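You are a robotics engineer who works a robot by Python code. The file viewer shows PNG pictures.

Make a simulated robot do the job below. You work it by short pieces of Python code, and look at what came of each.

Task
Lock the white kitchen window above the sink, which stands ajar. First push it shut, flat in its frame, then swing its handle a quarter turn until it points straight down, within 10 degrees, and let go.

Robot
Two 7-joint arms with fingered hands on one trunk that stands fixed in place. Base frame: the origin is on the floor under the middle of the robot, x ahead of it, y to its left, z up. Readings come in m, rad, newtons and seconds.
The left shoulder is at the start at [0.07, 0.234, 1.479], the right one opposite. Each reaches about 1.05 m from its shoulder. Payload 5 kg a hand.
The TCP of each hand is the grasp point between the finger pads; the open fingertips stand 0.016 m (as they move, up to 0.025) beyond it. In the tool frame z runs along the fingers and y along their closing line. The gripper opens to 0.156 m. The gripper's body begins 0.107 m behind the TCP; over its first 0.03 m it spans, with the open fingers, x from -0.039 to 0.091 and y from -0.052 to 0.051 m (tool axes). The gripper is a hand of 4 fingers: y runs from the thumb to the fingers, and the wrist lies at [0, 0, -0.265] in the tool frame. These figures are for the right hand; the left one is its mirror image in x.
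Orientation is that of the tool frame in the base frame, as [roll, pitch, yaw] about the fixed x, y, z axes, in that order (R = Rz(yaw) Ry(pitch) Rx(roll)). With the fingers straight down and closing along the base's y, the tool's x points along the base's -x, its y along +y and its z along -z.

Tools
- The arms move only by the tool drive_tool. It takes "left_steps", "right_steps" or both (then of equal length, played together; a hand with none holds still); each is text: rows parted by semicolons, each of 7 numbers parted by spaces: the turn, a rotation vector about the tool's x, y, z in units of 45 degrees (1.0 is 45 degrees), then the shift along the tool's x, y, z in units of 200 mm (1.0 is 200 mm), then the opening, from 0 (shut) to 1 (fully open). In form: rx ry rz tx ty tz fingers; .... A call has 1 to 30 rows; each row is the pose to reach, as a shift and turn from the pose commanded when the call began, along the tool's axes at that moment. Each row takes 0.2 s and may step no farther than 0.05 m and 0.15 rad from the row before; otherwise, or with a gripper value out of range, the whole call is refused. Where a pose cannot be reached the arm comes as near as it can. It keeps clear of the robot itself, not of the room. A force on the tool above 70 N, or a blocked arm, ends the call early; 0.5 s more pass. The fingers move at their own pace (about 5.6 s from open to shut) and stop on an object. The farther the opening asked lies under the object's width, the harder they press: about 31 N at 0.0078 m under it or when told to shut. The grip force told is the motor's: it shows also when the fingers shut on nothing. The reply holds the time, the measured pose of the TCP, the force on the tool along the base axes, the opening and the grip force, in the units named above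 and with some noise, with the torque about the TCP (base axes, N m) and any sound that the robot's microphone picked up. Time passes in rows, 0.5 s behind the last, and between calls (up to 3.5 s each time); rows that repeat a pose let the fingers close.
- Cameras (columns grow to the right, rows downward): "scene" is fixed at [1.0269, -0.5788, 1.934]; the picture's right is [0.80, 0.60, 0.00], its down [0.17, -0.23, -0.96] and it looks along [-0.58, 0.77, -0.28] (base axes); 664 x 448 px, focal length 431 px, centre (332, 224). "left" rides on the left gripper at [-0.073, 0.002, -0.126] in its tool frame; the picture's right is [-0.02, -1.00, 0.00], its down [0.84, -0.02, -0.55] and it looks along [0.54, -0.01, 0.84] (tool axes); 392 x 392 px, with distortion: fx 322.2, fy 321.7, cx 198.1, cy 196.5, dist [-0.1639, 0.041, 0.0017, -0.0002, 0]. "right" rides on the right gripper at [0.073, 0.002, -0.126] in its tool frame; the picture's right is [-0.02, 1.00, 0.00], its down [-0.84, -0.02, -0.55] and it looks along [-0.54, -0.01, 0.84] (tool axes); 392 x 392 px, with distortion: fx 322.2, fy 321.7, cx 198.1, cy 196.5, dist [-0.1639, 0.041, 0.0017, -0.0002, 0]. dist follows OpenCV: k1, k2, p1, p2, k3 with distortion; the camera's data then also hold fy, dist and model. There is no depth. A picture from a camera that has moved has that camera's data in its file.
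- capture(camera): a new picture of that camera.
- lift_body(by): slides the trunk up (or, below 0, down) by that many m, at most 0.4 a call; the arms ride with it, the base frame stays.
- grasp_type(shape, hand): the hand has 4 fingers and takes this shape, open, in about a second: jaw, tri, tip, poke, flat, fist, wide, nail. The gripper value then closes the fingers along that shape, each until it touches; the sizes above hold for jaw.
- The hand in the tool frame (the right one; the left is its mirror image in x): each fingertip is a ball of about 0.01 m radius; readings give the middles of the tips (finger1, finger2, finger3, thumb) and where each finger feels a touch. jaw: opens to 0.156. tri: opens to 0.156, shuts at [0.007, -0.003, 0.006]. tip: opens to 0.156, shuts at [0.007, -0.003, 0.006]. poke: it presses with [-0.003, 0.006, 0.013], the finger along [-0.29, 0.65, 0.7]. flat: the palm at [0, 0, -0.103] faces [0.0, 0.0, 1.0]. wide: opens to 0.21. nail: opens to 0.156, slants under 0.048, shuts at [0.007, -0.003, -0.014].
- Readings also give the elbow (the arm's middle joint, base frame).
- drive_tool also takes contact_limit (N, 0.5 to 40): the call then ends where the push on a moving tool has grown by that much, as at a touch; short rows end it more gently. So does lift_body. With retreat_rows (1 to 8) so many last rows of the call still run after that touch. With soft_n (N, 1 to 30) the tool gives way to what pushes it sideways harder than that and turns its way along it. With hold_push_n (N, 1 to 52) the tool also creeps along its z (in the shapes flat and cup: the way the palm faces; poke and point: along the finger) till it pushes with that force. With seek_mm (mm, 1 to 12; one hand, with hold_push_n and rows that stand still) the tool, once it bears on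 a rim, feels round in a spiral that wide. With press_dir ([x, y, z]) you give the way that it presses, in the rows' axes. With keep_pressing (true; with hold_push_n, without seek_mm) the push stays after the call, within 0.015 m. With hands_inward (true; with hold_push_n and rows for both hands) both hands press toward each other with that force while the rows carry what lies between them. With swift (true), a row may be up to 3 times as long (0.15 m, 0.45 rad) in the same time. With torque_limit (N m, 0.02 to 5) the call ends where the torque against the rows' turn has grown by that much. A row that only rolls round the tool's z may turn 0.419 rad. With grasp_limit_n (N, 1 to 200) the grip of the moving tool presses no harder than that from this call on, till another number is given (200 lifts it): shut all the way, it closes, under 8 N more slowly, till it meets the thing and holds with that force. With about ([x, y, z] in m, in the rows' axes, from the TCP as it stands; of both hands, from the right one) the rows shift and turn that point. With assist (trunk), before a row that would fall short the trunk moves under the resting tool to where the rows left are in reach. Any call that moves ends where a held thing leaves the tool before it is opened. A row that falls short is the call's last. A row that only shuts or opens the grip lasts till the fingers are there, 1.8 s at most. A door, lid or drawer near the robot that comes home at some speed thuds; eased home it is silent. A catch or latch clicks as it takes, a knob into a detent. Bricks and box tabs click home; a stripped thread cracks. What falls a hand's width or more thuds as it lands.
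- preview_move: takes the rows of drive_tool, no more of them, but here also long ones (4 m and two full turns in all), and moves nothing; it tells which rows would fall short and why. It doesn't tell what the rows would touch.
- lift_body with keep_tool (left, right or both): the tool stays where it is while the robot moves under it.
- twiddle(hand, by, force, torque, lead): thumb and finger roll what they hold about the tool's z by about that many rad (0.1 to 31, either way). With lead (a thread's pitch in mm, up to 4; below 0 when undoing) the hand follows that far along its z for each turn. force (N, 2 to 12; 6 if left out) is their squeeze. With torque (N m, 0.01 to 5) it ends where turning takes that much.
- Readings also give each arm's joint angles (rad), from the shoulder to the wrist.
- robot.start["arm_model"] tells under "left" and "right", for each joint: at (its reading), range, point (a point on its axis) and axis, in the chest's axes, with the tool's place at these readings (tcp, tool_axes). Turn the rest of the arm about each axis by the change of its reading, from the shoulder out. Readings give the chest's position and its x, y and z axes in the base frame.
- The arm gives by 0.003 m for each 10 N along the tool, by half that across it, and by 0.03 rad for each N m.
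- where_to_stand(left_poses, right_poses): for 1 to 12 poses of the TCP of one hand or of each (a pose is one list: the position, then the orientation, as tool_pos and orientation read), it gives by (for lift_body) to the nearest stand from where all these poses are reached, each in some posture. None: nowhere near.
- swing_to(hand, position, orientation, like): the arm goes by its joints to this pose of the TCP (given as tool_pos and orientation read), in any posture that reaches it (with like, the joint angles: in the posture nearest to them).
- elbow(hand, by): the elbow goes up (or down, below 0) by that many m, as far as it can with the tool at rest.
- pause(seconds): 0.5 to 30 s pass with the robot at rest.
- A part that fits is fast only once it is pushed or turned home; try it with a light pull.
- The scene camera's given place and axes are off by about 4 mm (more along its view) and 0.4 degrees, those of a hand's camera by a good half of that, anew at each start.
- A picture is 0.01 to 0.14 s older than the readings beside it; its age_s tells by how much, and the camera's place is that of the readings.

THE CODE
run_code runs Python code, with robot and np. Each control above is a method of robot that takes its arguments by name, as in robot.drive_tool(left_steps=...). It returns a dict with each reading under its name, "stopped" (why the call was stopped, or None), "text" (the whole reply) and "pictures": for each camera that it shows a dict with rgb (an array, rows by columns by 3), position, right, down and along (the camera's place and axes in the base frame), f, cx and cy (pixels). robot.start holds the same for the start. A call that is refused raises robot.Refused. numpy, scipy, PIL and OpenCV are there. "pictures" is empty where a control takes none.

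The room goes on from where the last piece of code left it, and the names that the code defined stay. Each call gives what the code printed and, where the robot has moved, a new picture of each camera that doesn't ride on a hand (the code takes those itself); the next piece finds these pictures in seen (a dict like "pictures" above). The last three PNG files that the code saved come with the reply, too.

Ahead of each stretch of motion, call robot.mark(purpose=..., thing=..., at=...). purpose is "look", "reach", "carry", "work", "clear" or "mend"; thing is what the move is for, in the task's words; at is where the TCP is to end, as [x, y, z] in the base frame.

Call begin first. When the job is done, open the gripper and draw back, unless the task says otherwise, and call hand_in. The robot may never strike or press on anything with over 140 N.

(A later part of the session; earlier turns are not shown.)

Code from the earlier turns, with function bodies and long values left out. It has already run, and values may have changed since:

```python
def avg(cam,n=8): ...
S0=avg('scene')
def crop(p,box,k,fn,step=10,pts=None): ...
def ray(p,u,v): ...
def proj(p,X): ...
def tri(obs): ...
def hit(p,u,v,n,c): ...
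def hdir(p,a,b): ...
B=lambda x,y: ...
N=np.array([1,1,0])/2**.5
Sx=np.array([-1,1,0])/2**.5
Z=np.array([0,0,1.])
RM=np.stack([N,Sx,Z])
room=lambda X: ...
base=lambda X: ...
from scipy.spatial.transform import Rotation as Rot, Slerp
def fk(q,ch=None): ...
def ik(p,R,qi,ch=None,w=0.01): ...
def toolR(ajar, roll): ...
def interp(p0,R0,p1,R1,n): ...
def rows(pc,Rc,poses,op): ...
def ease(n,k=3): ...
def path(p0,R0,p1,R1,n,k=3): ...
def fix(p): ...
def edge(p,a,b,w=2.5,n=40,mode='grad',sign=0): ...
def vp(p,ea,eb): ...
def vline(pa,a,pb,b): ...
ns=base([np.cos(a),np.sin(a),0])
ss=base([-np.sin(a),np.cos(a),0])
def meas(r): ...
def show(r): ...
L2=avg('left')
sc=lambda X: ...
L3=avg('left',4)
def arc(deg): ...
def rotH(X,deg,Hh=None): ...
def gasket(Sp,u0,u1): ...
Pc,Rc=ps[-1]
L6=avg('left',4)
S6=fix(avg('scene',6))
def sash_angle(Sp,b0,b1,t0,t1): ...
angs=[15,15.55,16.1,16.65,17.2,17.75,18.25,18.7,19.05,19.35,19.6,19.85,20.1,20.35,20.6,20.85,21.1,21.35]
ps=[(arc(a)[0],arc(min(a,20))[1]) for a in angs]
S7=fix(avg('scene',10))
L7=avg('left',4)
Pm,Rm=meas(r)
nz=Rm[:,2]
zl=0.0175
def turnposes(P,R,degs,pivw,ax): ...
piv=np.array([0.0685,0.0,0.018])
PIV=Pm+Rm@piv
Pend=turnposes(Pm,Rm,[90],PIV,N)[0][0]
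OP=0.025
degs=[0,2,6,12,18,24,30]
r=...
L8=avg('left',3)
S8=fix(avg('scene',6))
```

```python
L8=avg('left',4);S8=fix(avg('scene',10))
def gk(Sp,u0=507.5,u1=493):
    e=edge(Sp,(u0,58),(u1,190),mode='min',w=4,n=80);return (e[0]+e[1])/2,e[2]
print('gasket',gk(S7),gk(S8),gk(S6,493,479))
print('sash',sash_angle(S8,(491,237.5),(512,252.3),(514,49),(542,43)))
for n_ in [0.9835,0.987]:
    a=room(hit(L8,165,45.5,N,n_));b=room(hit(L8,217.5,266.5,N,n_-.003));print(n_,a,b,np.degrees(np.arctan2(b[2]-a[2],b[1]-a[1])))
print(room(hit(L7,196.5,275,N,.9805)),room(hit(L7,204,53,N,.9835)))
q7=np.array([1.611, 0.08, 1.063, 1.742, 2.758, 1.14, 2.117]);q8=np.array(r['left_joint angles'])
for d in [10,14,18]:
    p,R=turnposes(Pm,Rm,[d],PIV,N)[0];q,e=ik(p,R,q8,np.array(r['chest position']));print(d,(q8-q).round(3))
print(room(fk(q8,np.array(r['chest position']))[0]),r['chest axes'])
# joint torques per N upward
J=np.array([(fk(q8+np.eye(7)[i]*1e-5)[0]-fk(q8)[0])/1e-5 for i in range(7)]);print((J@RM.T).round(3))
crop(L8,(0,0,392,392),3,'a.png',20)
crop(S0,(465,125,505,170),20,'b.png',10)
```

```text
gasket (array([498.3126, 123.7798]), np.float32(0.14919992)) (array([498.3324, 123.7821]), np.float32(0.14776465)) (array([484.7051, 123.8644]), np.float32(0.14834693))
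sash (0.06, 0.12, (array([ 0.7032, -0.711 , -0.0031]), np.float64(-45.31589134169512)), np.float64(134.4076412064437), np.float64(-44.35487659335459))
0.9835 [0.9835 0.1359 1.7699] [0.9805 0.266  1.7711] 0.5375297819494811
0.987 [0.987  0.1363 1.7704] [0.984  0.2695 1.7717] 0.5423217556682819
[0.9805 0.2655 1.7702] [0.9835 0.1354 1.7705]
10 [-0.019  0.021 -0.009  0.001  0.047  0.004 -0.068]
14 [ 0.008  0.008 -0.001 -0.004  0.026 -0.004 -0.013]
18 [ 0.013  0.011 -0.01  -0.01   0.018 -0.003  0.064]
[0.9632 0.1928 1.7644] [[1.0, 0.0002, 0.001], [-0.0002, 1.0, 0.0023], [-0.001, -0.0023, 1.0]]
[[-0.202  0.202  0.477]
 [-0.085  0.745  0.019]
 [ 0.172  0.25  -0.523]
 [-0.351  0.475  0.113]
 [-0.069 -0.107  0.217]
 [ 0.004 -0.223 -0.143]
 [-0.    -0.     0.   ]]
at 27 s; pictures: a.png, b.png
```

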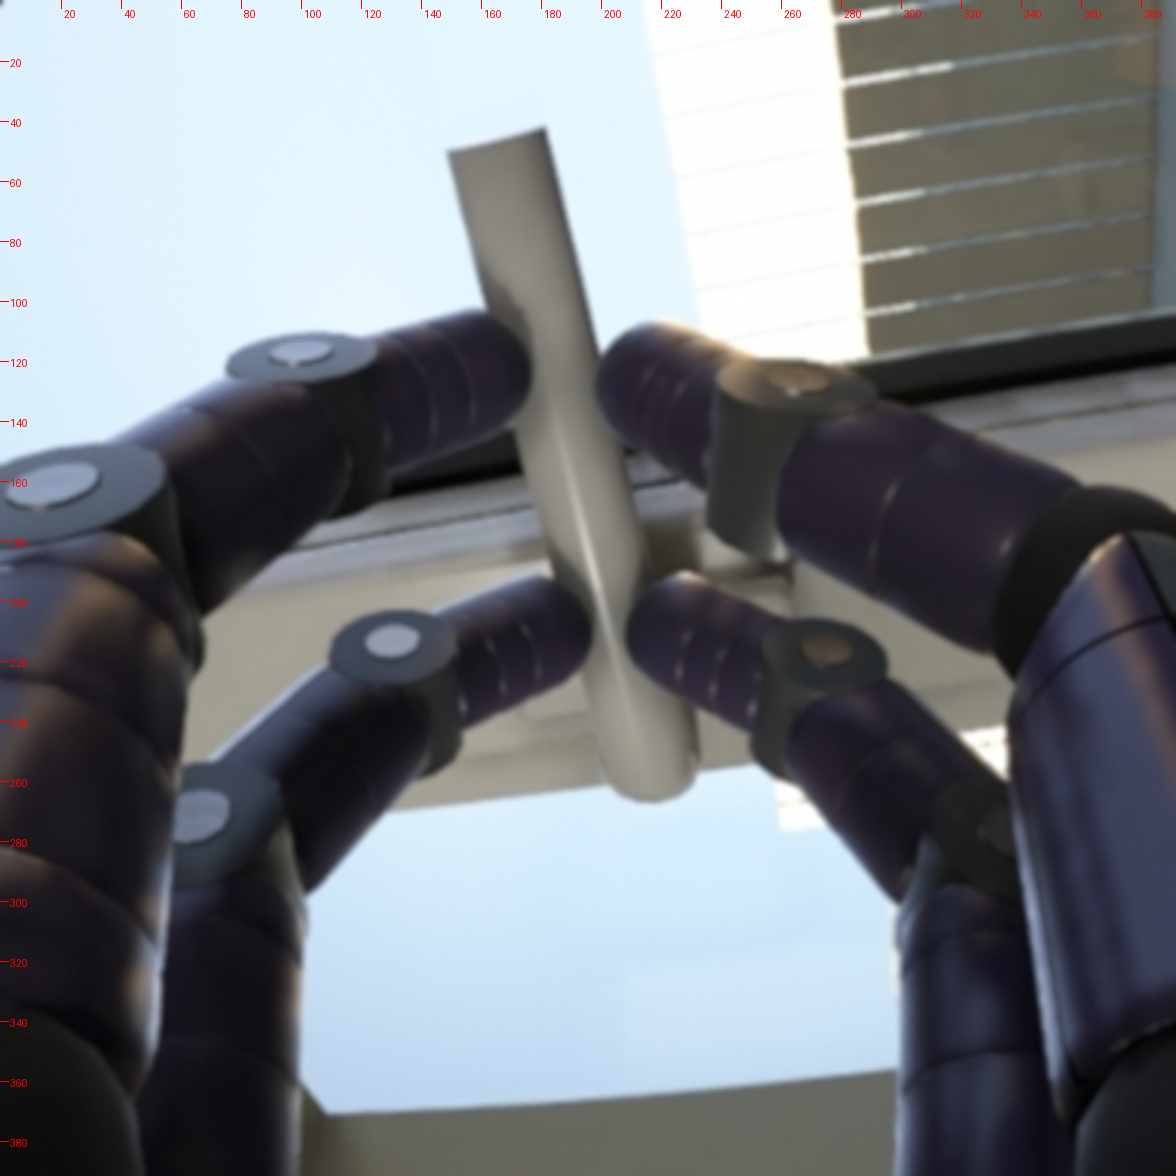

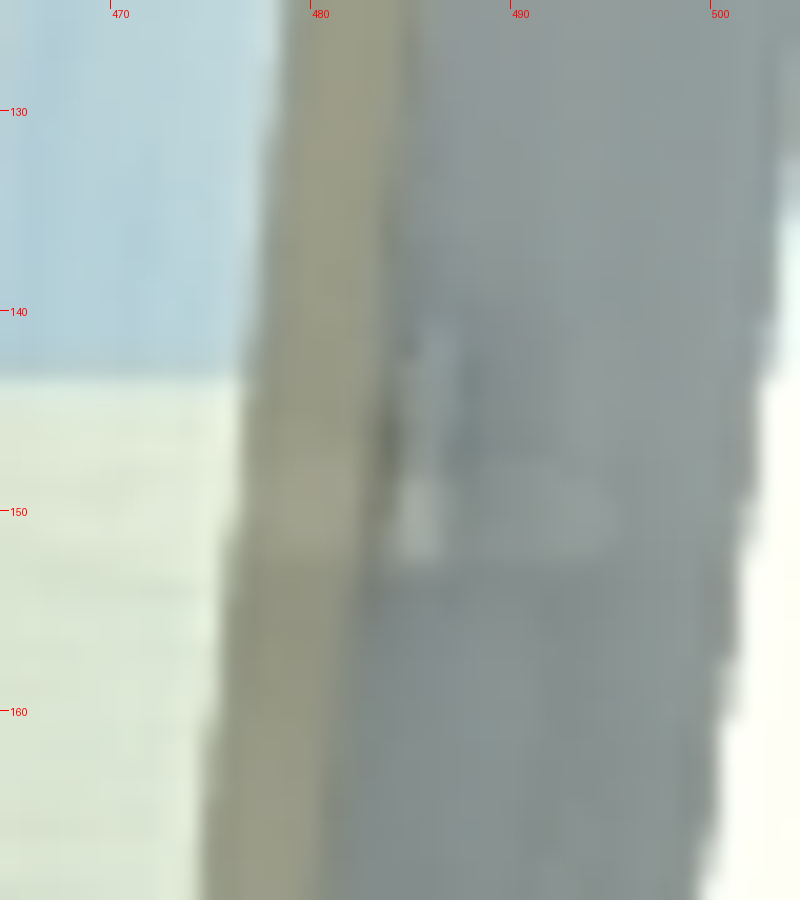

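```python
PIV=base([0.984,0.256,1.7703])
def hpose(deg,tilt=20,rad=0.083,dz=0.0105,lead=0.0):
    Q=Rot.from_rotvec(N*np.radians(deg)).as_matrix()
    R=Q@toolR(0,0)@Rot.from_rotvec([np.radians(tilt),0,0]).as_matrix()
    return PIV+Q@(-Sx*rad-Z*lead)-R[:,2]*dz,R
ch=np.array(r['chest position'])
for tilt in [0,20,30]:
    q=q8.copy();print('tilt',tilt,room(hpose(0,tilt)[1][:,2]))
    for d in range(0,101,10):
        q,e=ik(*hpose(d,tilt),q,ch)
        if d%30==0:print(d,q.round(2),round(e,4),room(fk(q,ch)[2][3]).round(2),room(fk(q,ch)[2][5]).round(2))
P8,R8=meas(r)
print(robot.preview_move(left_steps=rows(P8,R8,[hpose(d,lead=.01) for d in range(0,101,10)],0))['text'])
```

```text
tilt 0 [ 1. -0.  0.]
0 [1.62 0.06 1.07 1.72 2.74 1.11 2.12] 0.0001 [ 0.49 -0.1   1.51] [0.71 0.17 1.77]
30 [1.54 0.06 1.12 1.77 2.83 1.11 1.56] 0.0002 [ 0.49 -0.1   1.48] [0.71 0.18 1.73]
60 [1.68 0.01 1.29 1.8  2.83 1.08 0.8 ] 0.0002 [ 0.48 -0.11  1.53] [0.71 0.21 1.7 ]
90 [1.77 0.06 1.37 1.78 2.83 1.1  0.15] 0.0001 [ 0.49 -0.09  1.56] [0.71 0.26 1.69]
tilt 20 [ 0.9397  0.     -0.342 ]
0 [1.76 0.2  0.89 1.5  2.36 1.39 2.36] 0.0002 [ 0.51 -0.05  1.56] [0.73 0.17 1.86]
30 [1.51 0.22 0.82 1.63 2.43 1.32 2.  ] 0.0 [ 0.52 -0.06  1.48] [0.73 0.14 1.81]
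60 [1.25 0.29 0.8  1.74 2.58 1.21 1.62] 0.0 [ 0.52 -0.02  1.4 ] [0.73 0.13 1.75]
90 [0.98 0.44 0.83 1.79 2.81 1.06 1.24] 0.0 [0.52 0.04 1.33] [0.73 0.16 1.69]
tilt 30 [ 0.866 -0.    -0.5  ]
0 [1.85 0.29 0.81 1.31 2.24 1.53 2.47] 0.0003 [ 0.52 -0.02  1.59] [0.75 0.17 1.91]
30 [1.57 0.28 0.71 1.49 2.26 1.44 2.13] 0.0 [ 0.53 -0.04  1.5 ] [0.75 0.12 1.85]
60 [1.27 0.33 0.67 1.66 2.35 1.28 1.8 ] 0.0 [ 0.53 -0.02  1.41] [0.75 0.1  1.77]
90 [0.97 0.45 0.71 1.77 2.55 1.06 1.47] 0.0 [0.52 0.05 1.32] [0.75 0.12 1.69]
every row is in reach
left fingertips at the last pose, as now bent (base frame): [[0.514, 0.891, 1.658], [0.51, 0.887, 1.703], [0.489, 0.898, 1.707], [0.488, 0.899, 1.663]]
at 27 s; pictures: scene
```

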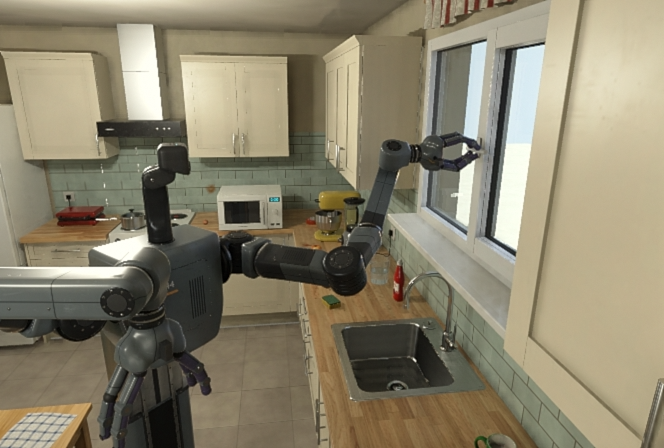

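```python
Pc=P8+base([0.003,0,-0.004]);Rc=Rot.from_rotvec(Sx*0.008+N*0.01).as_matrix()@R8
Pg,Rg=hpose(0.5)
rv=Rot.from_matrix(Rc.T@Rg).as_rotvec()
ps=[(Pc+(Pg-Pc)*t-N*0.005*np.sin(np.pi*t**.5),Rc@Rot.from_rotvec(rv*t).as_matrix()) for t in ease(7,2)]
robot.mark(purpose='mend',thing='window handle',at=Pg.tolist())
r=robot.drive_tool(left_steps=rows(Pc,Rc,ps,.22))
show(r);print(room(Pg))
L9=avg('left',4);S9=fix(avg('scene',8))
print('gasket',gk(S9))
crop(L9,(0,0,392,392),3,'a.png',20,proj(L9,np.array([PIV,PIV-Sx*.1205])))
crop(S9,(420,110,520,200),10,'b.png',10)
```

```text
stopped None t 28.4
room pos [0.9786 0.172  1.7684] ajar 0.41 x axis [-0.0008  0.9999  0.017 ] z axis [ 0.9362  0.0067 -0.3515]
F room [-0.3 -0.7 -0.2] T room [-0.01  0.03 -0.01]
left_tool_pos: [0.5704, 0.8136, 1.7684]
left_orientation: [1.93, -0.017, 2.357]
left_force: [0.3, -0.7, -0.2]
left_torque: [-0.03, 0.01, -0.01]
left_opening: 0.0361
left_grip_force: 0.1
left_shape: jaw
left_fingertips: [[-0.0222, 0.0271, 0.0063], [0.0218, 0.0269, 0.0057], [0.0216, -0.0272, 0.0067], [-0.0221, -0.0262, 0.0059]]
left_joint angles: [1.824, 0.129, 0.974, 1.517, 2.26, 1.33, 2.297]
left_elbow: [0.3984, 0.3048, 1.5841]
left joints allow a turn about the tool's z of: [5.585, -0.873]
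chest position: [-0.0, -0.0001, 1.4785]
[0.9741 0.173  1.7732]
gasket (array([498.2871, 123.776 ]), np.float32(0.14651674))
at 28 s; pictures: scene, a.png, b.png
```

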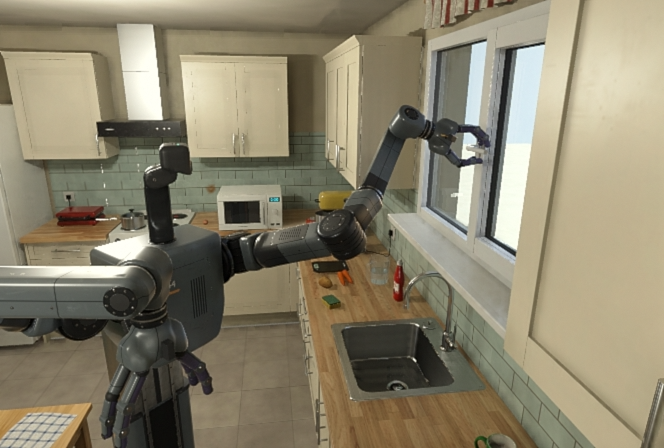

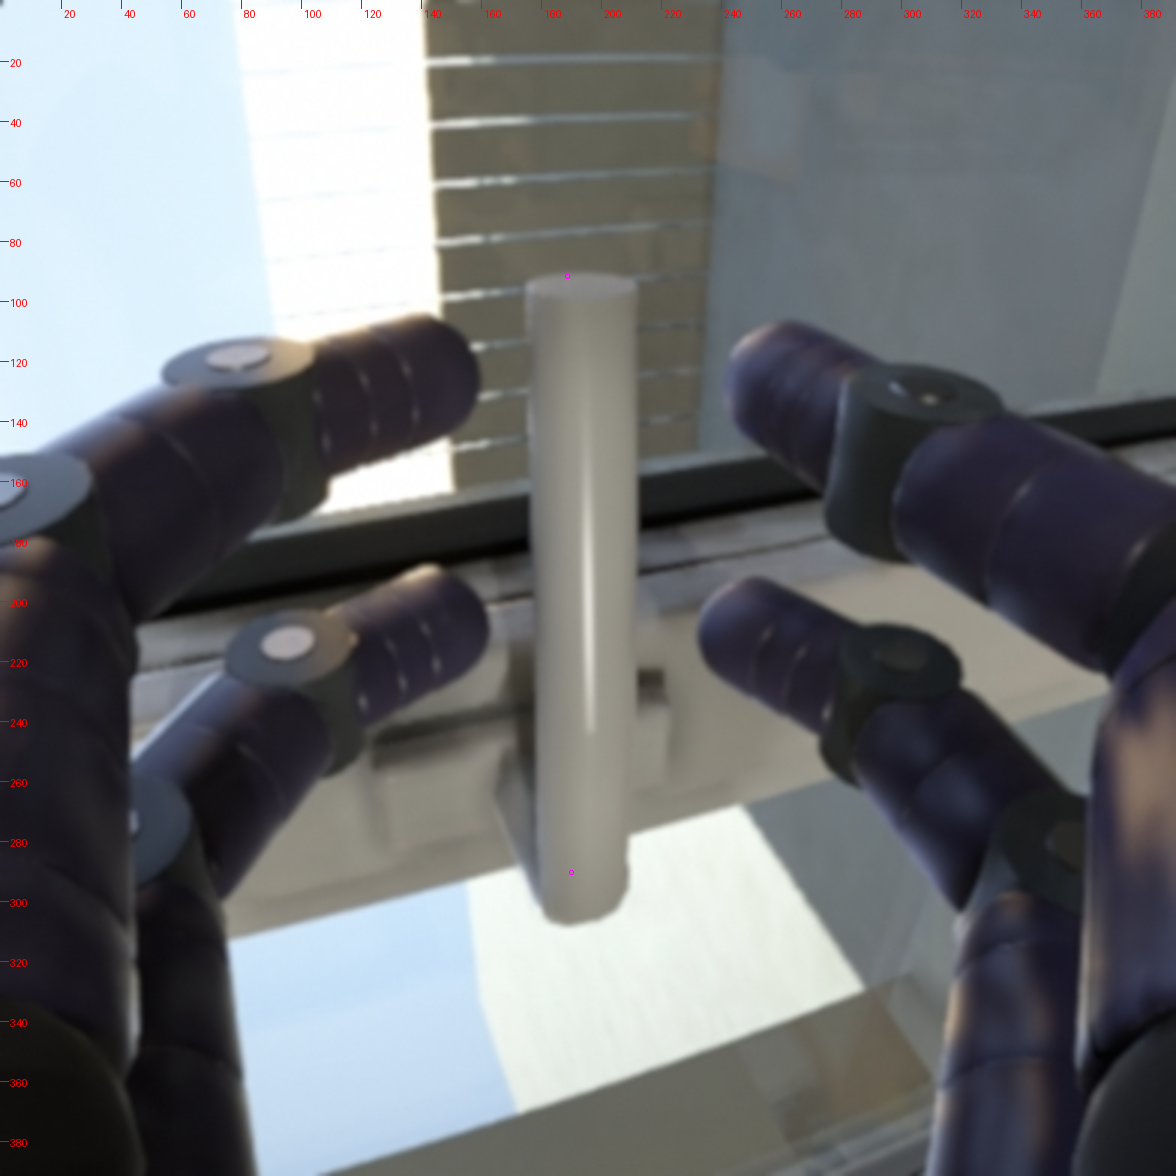

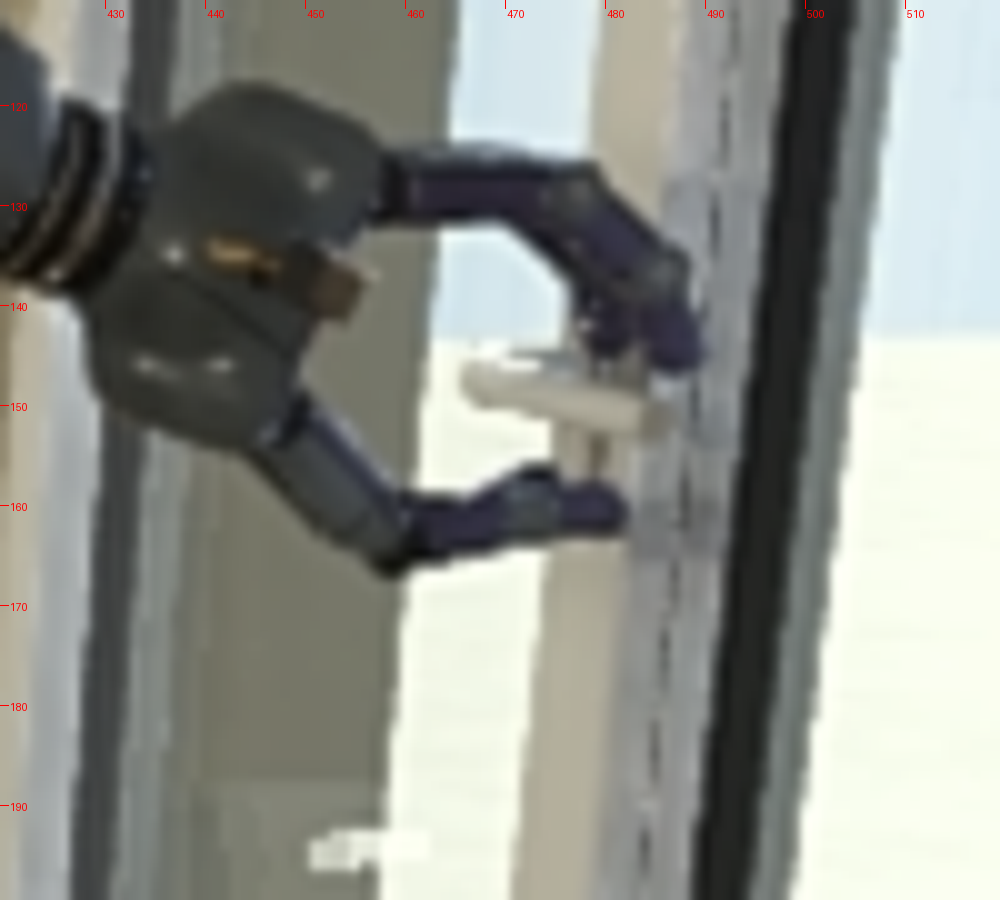

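```python
def lever_planes(L,l0,l1,r0,r1,w=2.5):
    a=edge(L,l0,l1,w=w,n=30);b=edge(L,r0,r1,w=w,n=30)
    na=np.cross(ray(L,*a[0]),ray(L,*a[1]));nb=np.cross(ray(L,*b[0]),ray(L,*b[1]));na/=np.linalg.norm(na);nb/=np.linalg.norm(nb)
    ma=ray(L,*(a[0]+a[1])/2);mb=ray(L,*(b[0]+b[1])/2)
    return a,b,ma,mb
def lever_yz(L,args,ax,rad=None):
    a,b,ma,mb=lever_planes(L,*args)
    ma=ma-ax*(ma@ax);mb=mb-ax*(mb@ax);ma/=np.linalg.norm(ma);mb/=np.linalg.norm(mb)
    half=np.arccos(ma@mb)/2;m=(ma+mb)/np.linalg.norm(ma+mb)
    return half,m,(a[2],b[2])
P9,R9=meas(r)
h7,m7,e=lever_yz(L7,((186.7,58),(185.5,100),(221,58),(219.3,100)),Sx);print(h7,e)
h9,m9,e=lever_yz(L9,((175.3,102),(176.3,150),(211.7,102),(212,148)),Sx);print(h9,e)
h6,m6,e=lever_yz(L6,((185,58),(184,100),(219.3,58),(217.7,100)),arc(14.5)[1][:,0]);print(h6,e)
h2,m2,e=lever_yz(L2,((180.7,58),(180,100),(219,58),(218,100)),ss);print(h2,e)
h3,m3,e=lever_yz(L3,((181.2,60),(180.2,100),(220,60),(219,100)),ss);print(h3,e)
c7=room(L7['position']);c9=room(L9['position']);a7=room(m7);a9=room(m9)
t=np.linalg.solve(np.stack([a7[[0,2]],-a9[[0,2]]],1),(c9-c7)[[0,2]]);print('tri',c7+a7*t[0],t,t*np.sin([h7,h9]))
rad=(0.126+0.0175)*np.sin(h7)
print('z from width',[rad/np.sin(h)-0.126 for h in [h2,h3,h6,h7,h9]])
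X=L9['position']+m9*t[1];print('lever in tool',R9.T@(X-P9))
```

```text
0.05264376318646729 (np.float32(0.060181502), np.float32(0.1575808))
0.05993383672592675 (np.float32(1.3122855), np.float32(0.12747703))
0.05184340775590074 (np.float32(0.09226131), np.float32(0.15035443))
0.058459486977321305 (np.float32(0.09528618), np.float32(0.09980927))
0.0596875547062875 (np.float32(0.08403066), np.float32(0.09806153))
tri [0.9776 0.1143 1.7706] [0.138  0.1249] [0.0073 0.0075]
z from width [np.float64(0.0032381127189698156), np.float64(0.0005821082768852903), np.float64(0.01971331311521532), np.float64(0.017500000000000016), np.float64(6.257219535654723e-05)]
lever in tool [-0.0718  0.0028 -0.0022]
at 28 s; pictures: none, as the robot has not moved
```

```python
h9,m9,e=lever_yz(L9,((175.3,100),(175.6,109),(211.7,100),(211.8,109)),Sx);print(h9,e)
print((0.126+0.016)*np.sin(h7)/np.sin(h9)-0.126)
gg=L9['rgb'].astype(float)
for v in [105,120,138]:
    print(v,gg[v,171:182].mean(1).round(),(gg[v,171:182,0]-gg[v,171:182,2]).round(),gg[v,207:217].mean(1).round(),(gg[v,207:217,0]-gg[v,207:217,2]).round())
crop(L9,(140,80,260,170),9,'a.png',10)
crop(L7,(140,40,260,130),9,'b.png',10)
```

```text
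0.058909175139998056 (np.float32(0.0355197), np.float32(0.17565338))
0.0009120706435294668
105 [ 91.  92.  92.  99. 111. 117. 115. 112. 111. 112. 112.] [14. 15. 14. 12. 10.  7.  5.  5.  6.  8.  9.] [118. 118. 115. 111. 104.  94.  88.  86.  85.  85.] [12. 12. 13. 12. 12. 13. 13. 13. 13. 13.]
120 [ 92.  93.  93.  93.  92.  92.  96. 103. 109. 114. 117.] [14. 15. 15. 13. 11. 10.  9.  8.  9.  9.  9.] [127. 124. 121. 115. 106.  95.  86.  83.  82.  82.] [13. 12. 13. 12. 12. 12. 12. 13. 12. 13.]
138 [ 92.  92.  92.  94. 111. 131. 128. 121. 120. 123. 124.] [14. 15. 13. 11.  6.  1. -1.  0.  2.  4.  6.] [136. 134. 131. 126. 116.  99.  88.  85.  85.  88.] [13. 13. 13. 13. 12. 11.  9.  8.  8.  7.]
at 28 s; pictures: a.png, b.png
```

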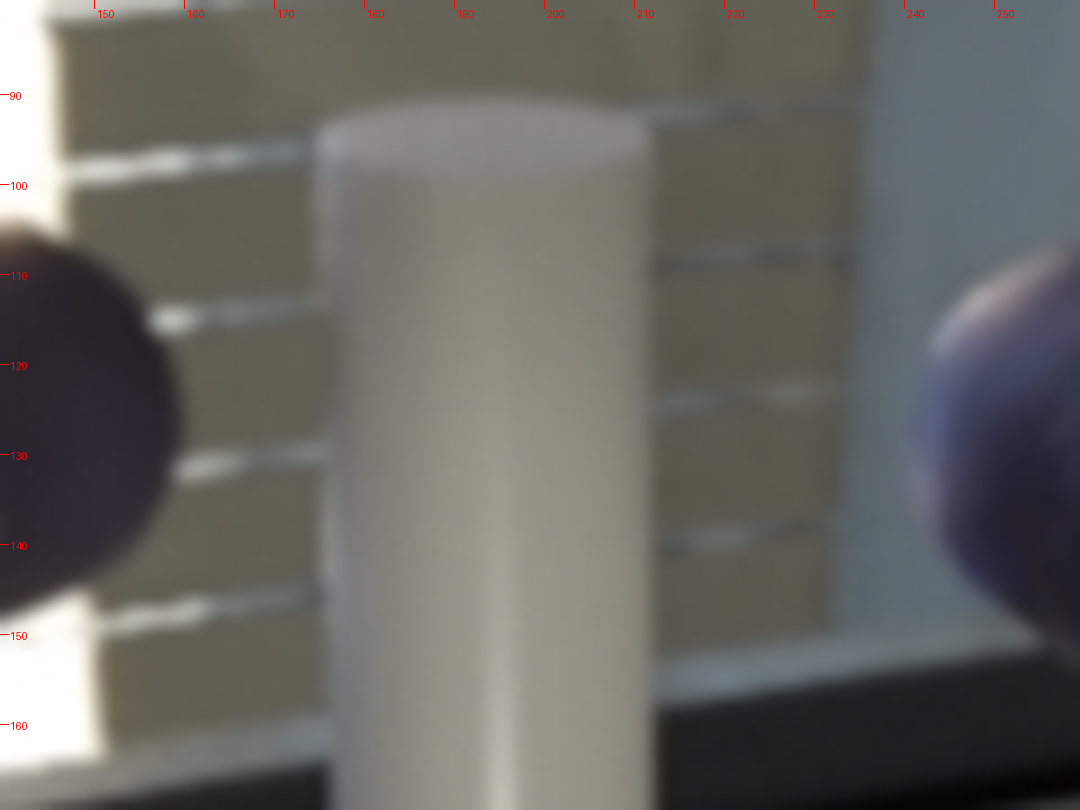

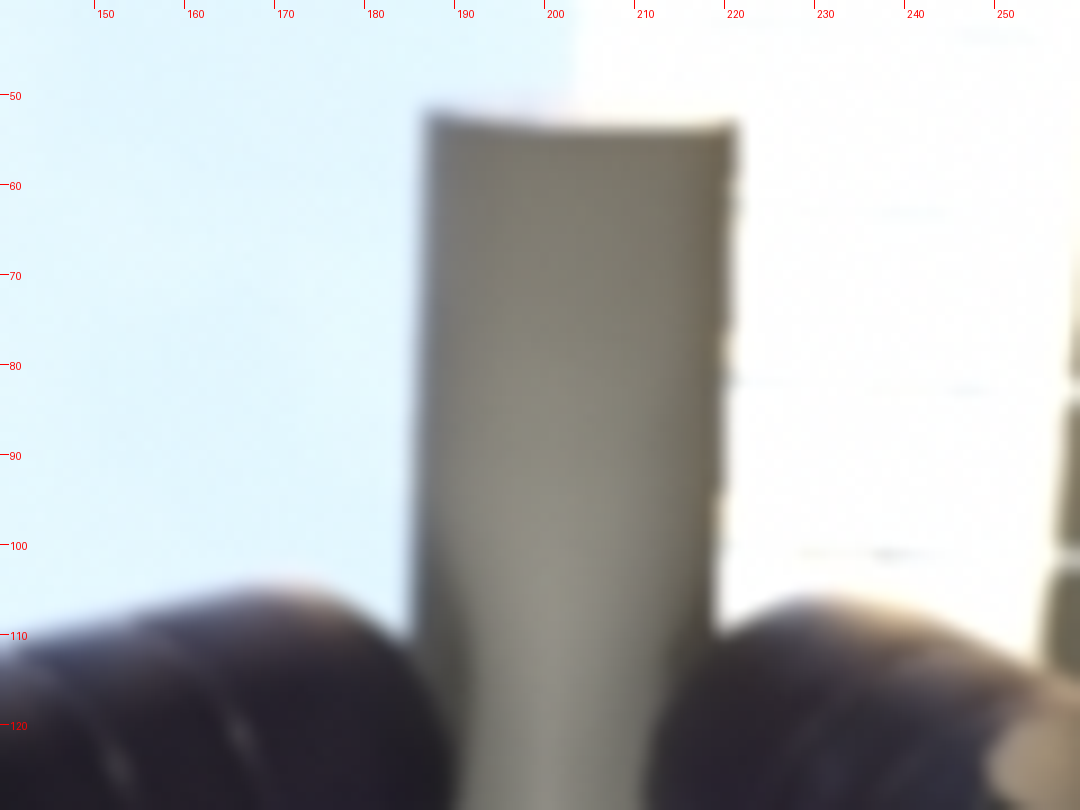

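```python
Pc=P9+R9@np.array([0,0.0026,-0.0072]);Rc=R9
robot.mark(purpose='mend',thing='window handle',at=Pc.tolist())
r=robot.drive_tool(left_steps=rows(P9,R9,[(Pc,Rc),(Pc,Rc)],[.18,0]))
show(r);print(room(Pc))
L10=avg('left',4);S10=fix(avg('scene',8))
print('gasket',gk(S10))
crop(L10,(0,0,392,392),3,'a.png',20)
crop(S10,(420,110,520,200),10,'b.png',10)
```

```text
stopped None t 30.3
room pos [0.9739 0.173  1.7737] ajar 0.24 x axis [0.0022 0.9999 0.017 ] z axis [ 0.9372  0.0039 -0.3487]
F room [ 0.6 -0.4  0.3] T room [-0.01 -0.06 -0.03]
left_tool_pos: [0.5663, 0.811, 1.7737]
left_orientation: [1.927, -0.017, 2.354]
left_force: [0.7, 0.1, 0.3]
left_torque: [0.03, -0.05, -0.03]
left_opening: 0.0128
left_grip_force: 30.9
left_shape: jaw
left_fingertips: [[-0.0221, 0.0148, 0.0057], [0.0219, 0.0133, 0.0054], [0.0219, -0.0149, 0.0059], [-0.0215, -0.014, 0.005]]
left_touch: [[-0.0217, 0.0082, 0.0072], [0.0221, 0.007, 0.0065], [0.0217, -0.0094, 0.0071], [-0.022, -0.0081, 0.007]]
left_joint angles: [1.831, 0.124, 0.967, 1.524, 2.255, 1.339, 2.295]
left_elbow: [0.3992, 0.3061, 1.5852]
left joints allow a turn about the tool's z of: [5.585, -0.873]
chest position: [0.0002, 0.0, 1.4785]
[0.9728 0.1719 1.7734]
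gasket (array([498.2866, 123.7756]), np.float32(0.15244052))
at 30 s; pictures: scene, a.png, b.png
```

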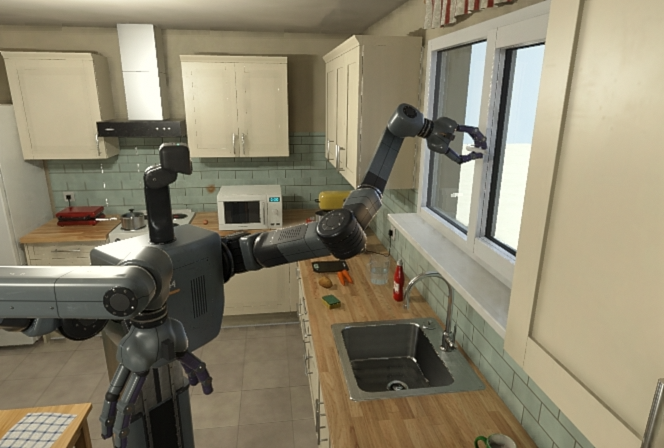

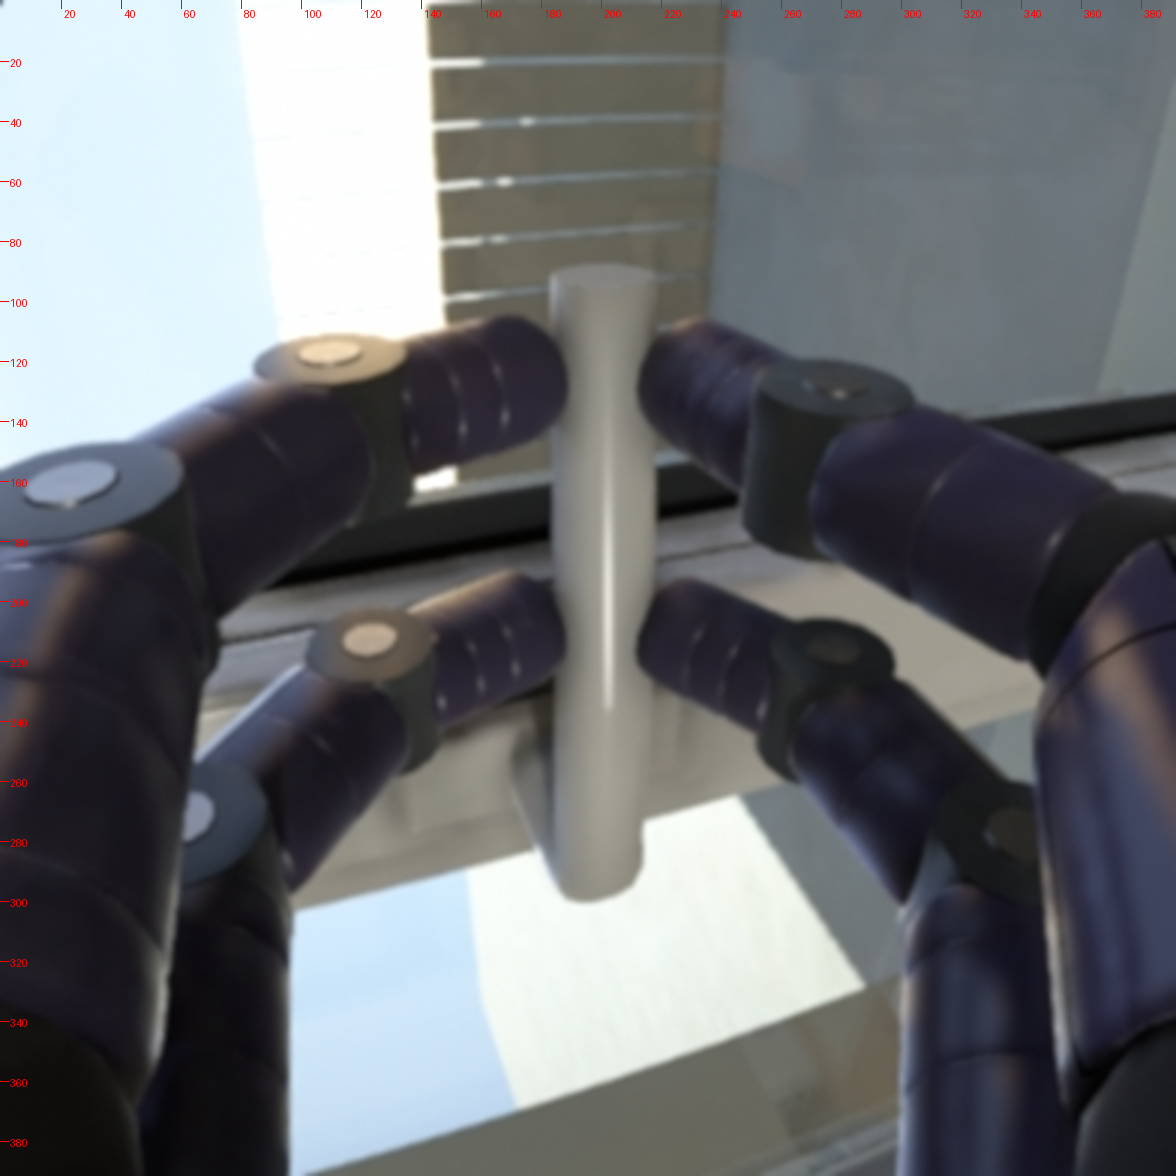

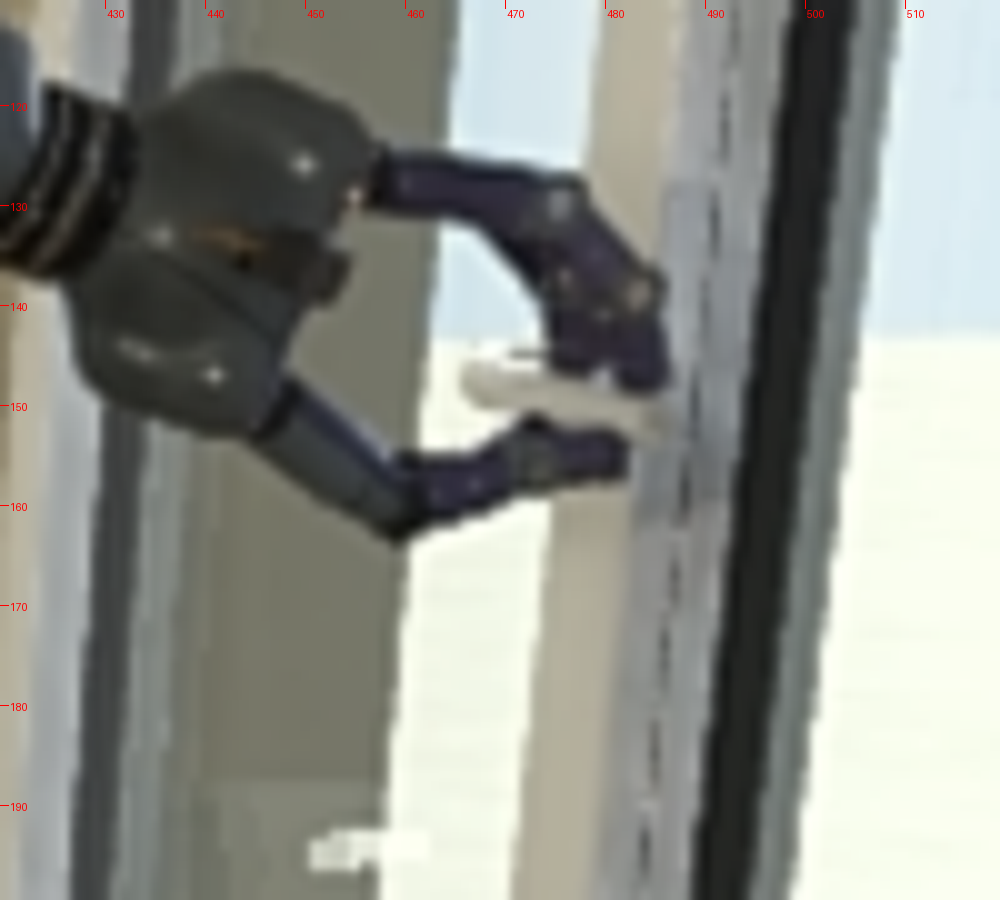

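```python
P10,R10=meas(r)
def tpose(deg,lead=0.0,push=0.0):
    Q=Rot.from_rotvec(N*np.radians(deg)).as_matrix()
    return PIV+Q@(P10-PIV-Z*lead)+N*push,Q@R10
robot.mark(purpose='work',thing='window handle',at=tpose(89)[0].tolist())
seq=[(0,.002,.003),(1,.005,.005),(2.5,.008,.006),(4.5,.010,.007),(7,.0115,.008)]+[(d,.012,.008) for d in np.arange(10,41,3.0)]
ps=[tpose(*x) for x in seq]
r=robot.drive_tool(left_steps=rows(P10,R10,ps,0),hold_push_n=6,press_dir=(R10.T@N).tolist(),contact_limit=32,keep_pressing=True)
show(r);print(room(ps[-1][0]))
L11=avg('left',3);S11=fix(avg('scene',6))
print('gasket',gk(S11))
crop(L11,(0,0,392,392),3,'a.png',20)
crop(S11,(420,110,520,200),10,'b.png',10)
```

```text
stopped None t 34.0
room pos [0.9738 0.1875 1.7228] ajar 12.69 x axis [-0.0014  0.7693  0.6388] z axis [ 0.9436  0.2125 -0.2538]
F room [ -8.3 -10.7  14.2] T room [-0.68 -0.1  -0.27]
left_tool_pos: [0.556, 0.8212, 1.7228]
left_orientation: [1.907, -0.693, 2.358]
left_force: [1.7, -13.4, 14.2]
left_still pressing with: 6
left_torque: [-0.41, -0.55, -0.27]
left_opening: 0.0139
left_grip_force: 30.8
left_shape: jaw
left_fingertips: [[-0.0222, 0.0175, 0.0062], [0.0219, 0.0137, 0.0062], [0.0222, -0.0145, 0.0052], [-0.0228, -0.0112, 0.0029]]
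left_touch: [[-0.023, 0.0107, 0.0073], [0.0218, 0.0078, 0.0074], [0.0234, -0.0089, 0.0067], [-0.0217, -0.0054, 0.0053]]
left_joint angles: [1.525, 0.126, 0.906, 1.688, 2.379, 1.197, 1.77]
left_elbow: [0.4187, 0.3035, 1.4858]
left joints allow a turn about the tool's z of: [5.236, -2.967]
chest position: [-0.0015, -0.0059, 1.4789]
[0.9819 0.198  1.7104]
gasket (array([498.3195, 123.78  ]), np.float32(0.15183476))
at 34 s; pictures: scene, a.png, b.png
```

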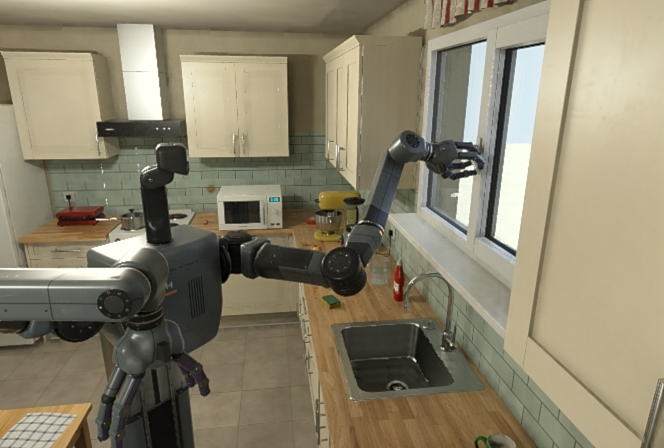

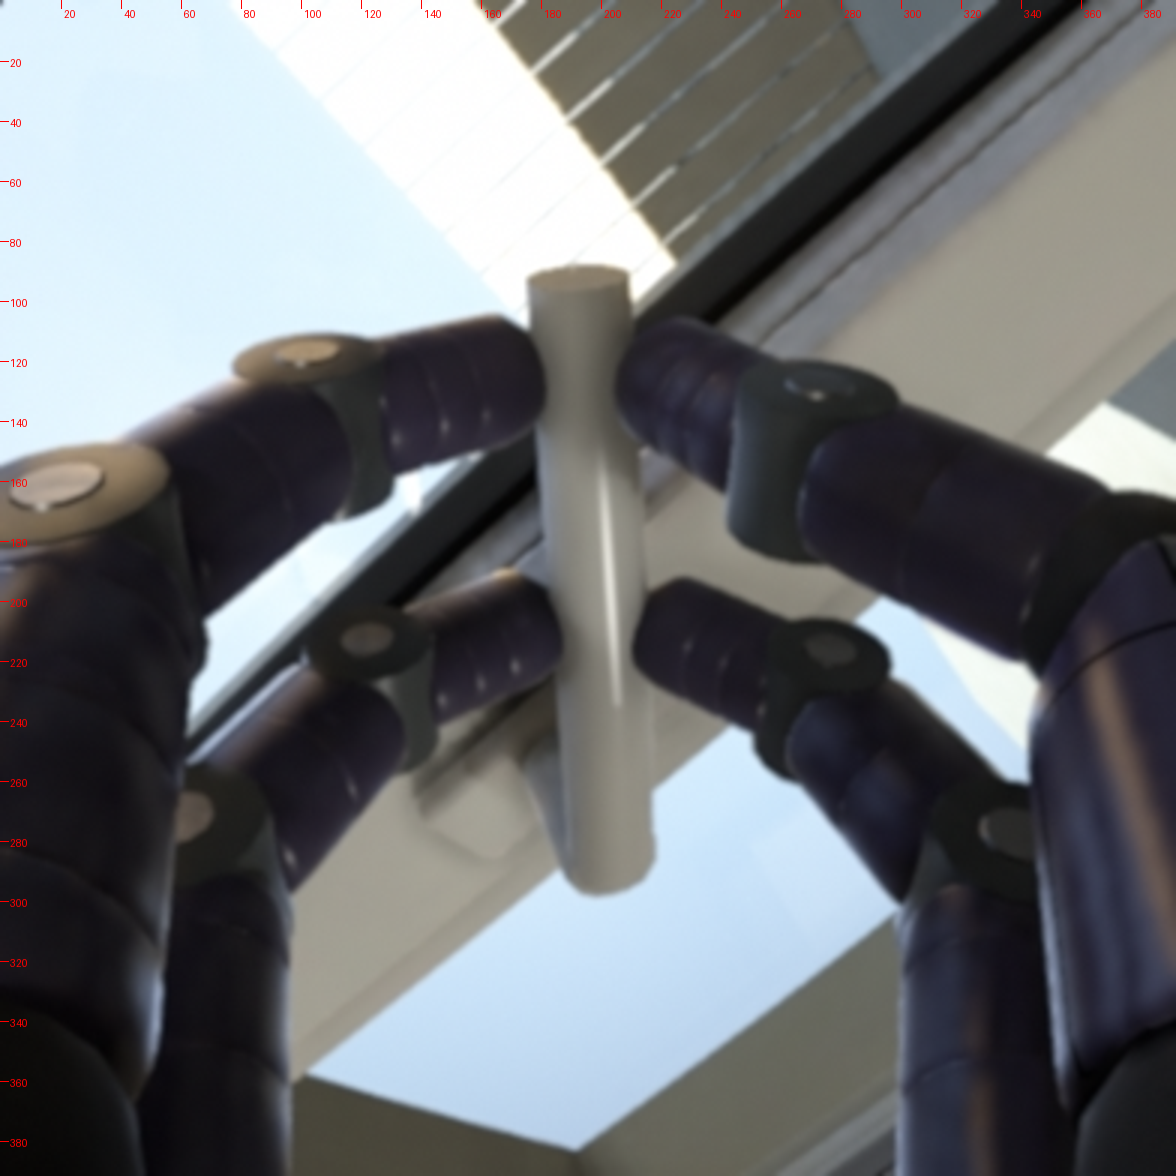

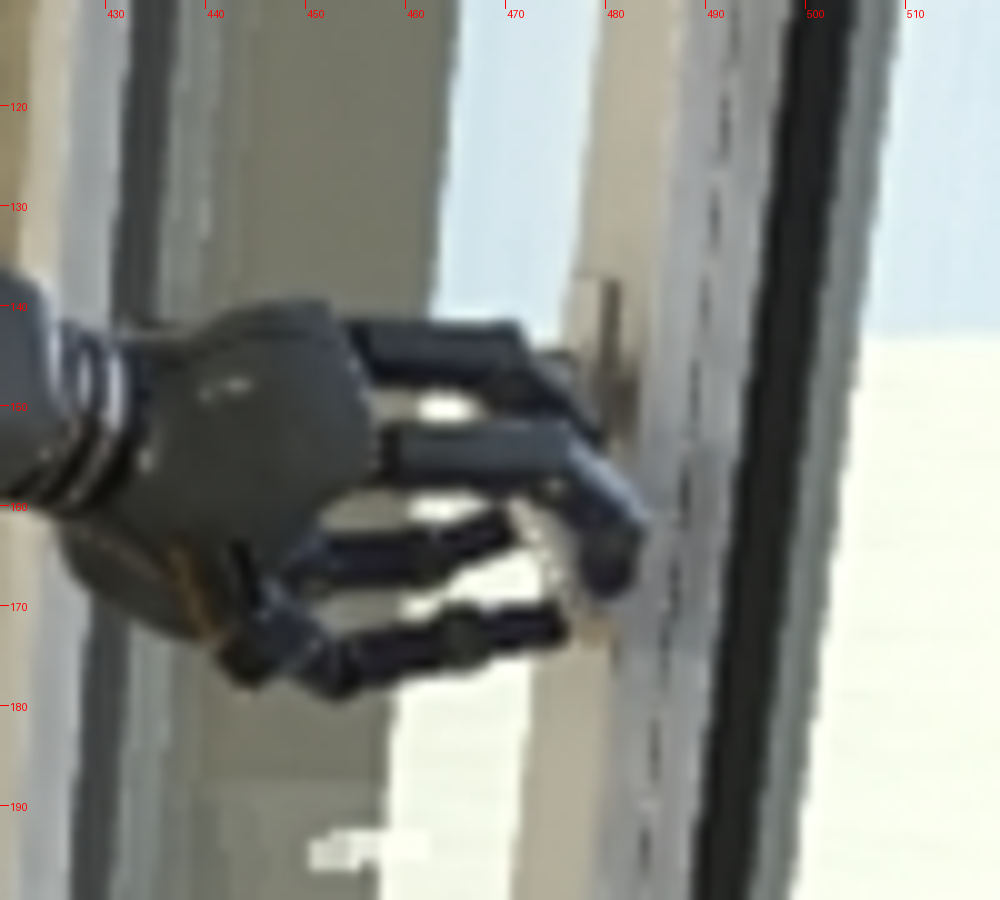

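```python
def hangle(L,tip,neck=None):
    a=room(hit(L,*tip,N,0.9825));p=room(PIV)
    return a,np.degrees(np.arctan2(p[2]-a[2],p[1]-a[1])),np.hypot(*(a-p)[1:])
print(hangle(L11,(192,92.5)),hangle(L10,(200.3,91.5)))
Pc,Rc=ps[-1]
robot.mark(purpose='work',thing='window handle',at=tpose(89)[0].tolist())
seq=[(d,.012,.008) for d in list(np.arange(42,88,3.2))+[89.5,91.5,93]]
ps=[tpose(*x) for x in seq]
r=robot.drive_tool(left_steps=rows(Pc,Rc,ps,0),hold_push_n=6,press_dir=(Rc.T@N).tolist(),contact_limit=22,keep_pressing=True)
show(r);print(room(ps[-1][0]))
L12=avg('left',3);S12=fix(avg('scene',6))
print('gasket',gk(S12))
crop(L12,(0,0,392,392),3,'a.png',20,proj(L12,np.array([PIV,PIV-Z*.1205])))
crop(S12,(420,110,520,200),10,'b.png',10)
```

```text
(array([0.9825, 0.1581, 1.7002]), np.float64(35.58784738912322), np.float64(0.120386504329968)) (array([0.9825, 0.1349, 1.7702]), np.float64(0.042273376683967884), np.float64(0.12105159823589685))
stopped None t 37.9
room pos [0.973  0.2514 1.6856] ajar 19.59 x axis [ 0.0081 -0.0511  0.9987] z axis [0.9421 0.3353 0.0095]
F room [ -8.1 -19.7   0.2] T room [-0.62  0.09 -0.25]
left_tool_pos: [0.5102, 0.8658, 1.6856]
left_orientation: [-1.386, -1.519, -0.628]
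left_force: [8.2, -19.7, 0.2]
left_still pressing with: 6
left_torque: [-0.5, -0.37, -0.25]
left_opening: 0.0138
left_grip_force: 30.7
left_shape: jaw
left_fingertips: [[-0.0222, 0.0175, 0.0062], [0.0219, 0.0137, 0.0062], [0.0226, -0.0135, 0.0063], [-0.0229, -0.0099, 0.003]]
left_touch: [[-0.0233, 0.012, 0.0068], [0.0228, 0.0076, 0.0067], [0.0226, -0.0092, 0.0072], [-0.0221, -0.0043, 0.0063]]
left_joint angles: [1.084, 0.316, 0.908, 1.815, 2.787, 1.005, 1.03]
left_elbow: [0.3684, 0.3697, 1.342]
left joints allow a turn about the tool's z of: [4.189, -3.142]
chest position: [0.0029, -0.0037, 1.4796]
[0.9819 0.2689 1.6879]
gasket (array([498.3373, 123.7827]), np.float32(0.154199))
at 38 s; pictures: scene, a.png, b.png
```

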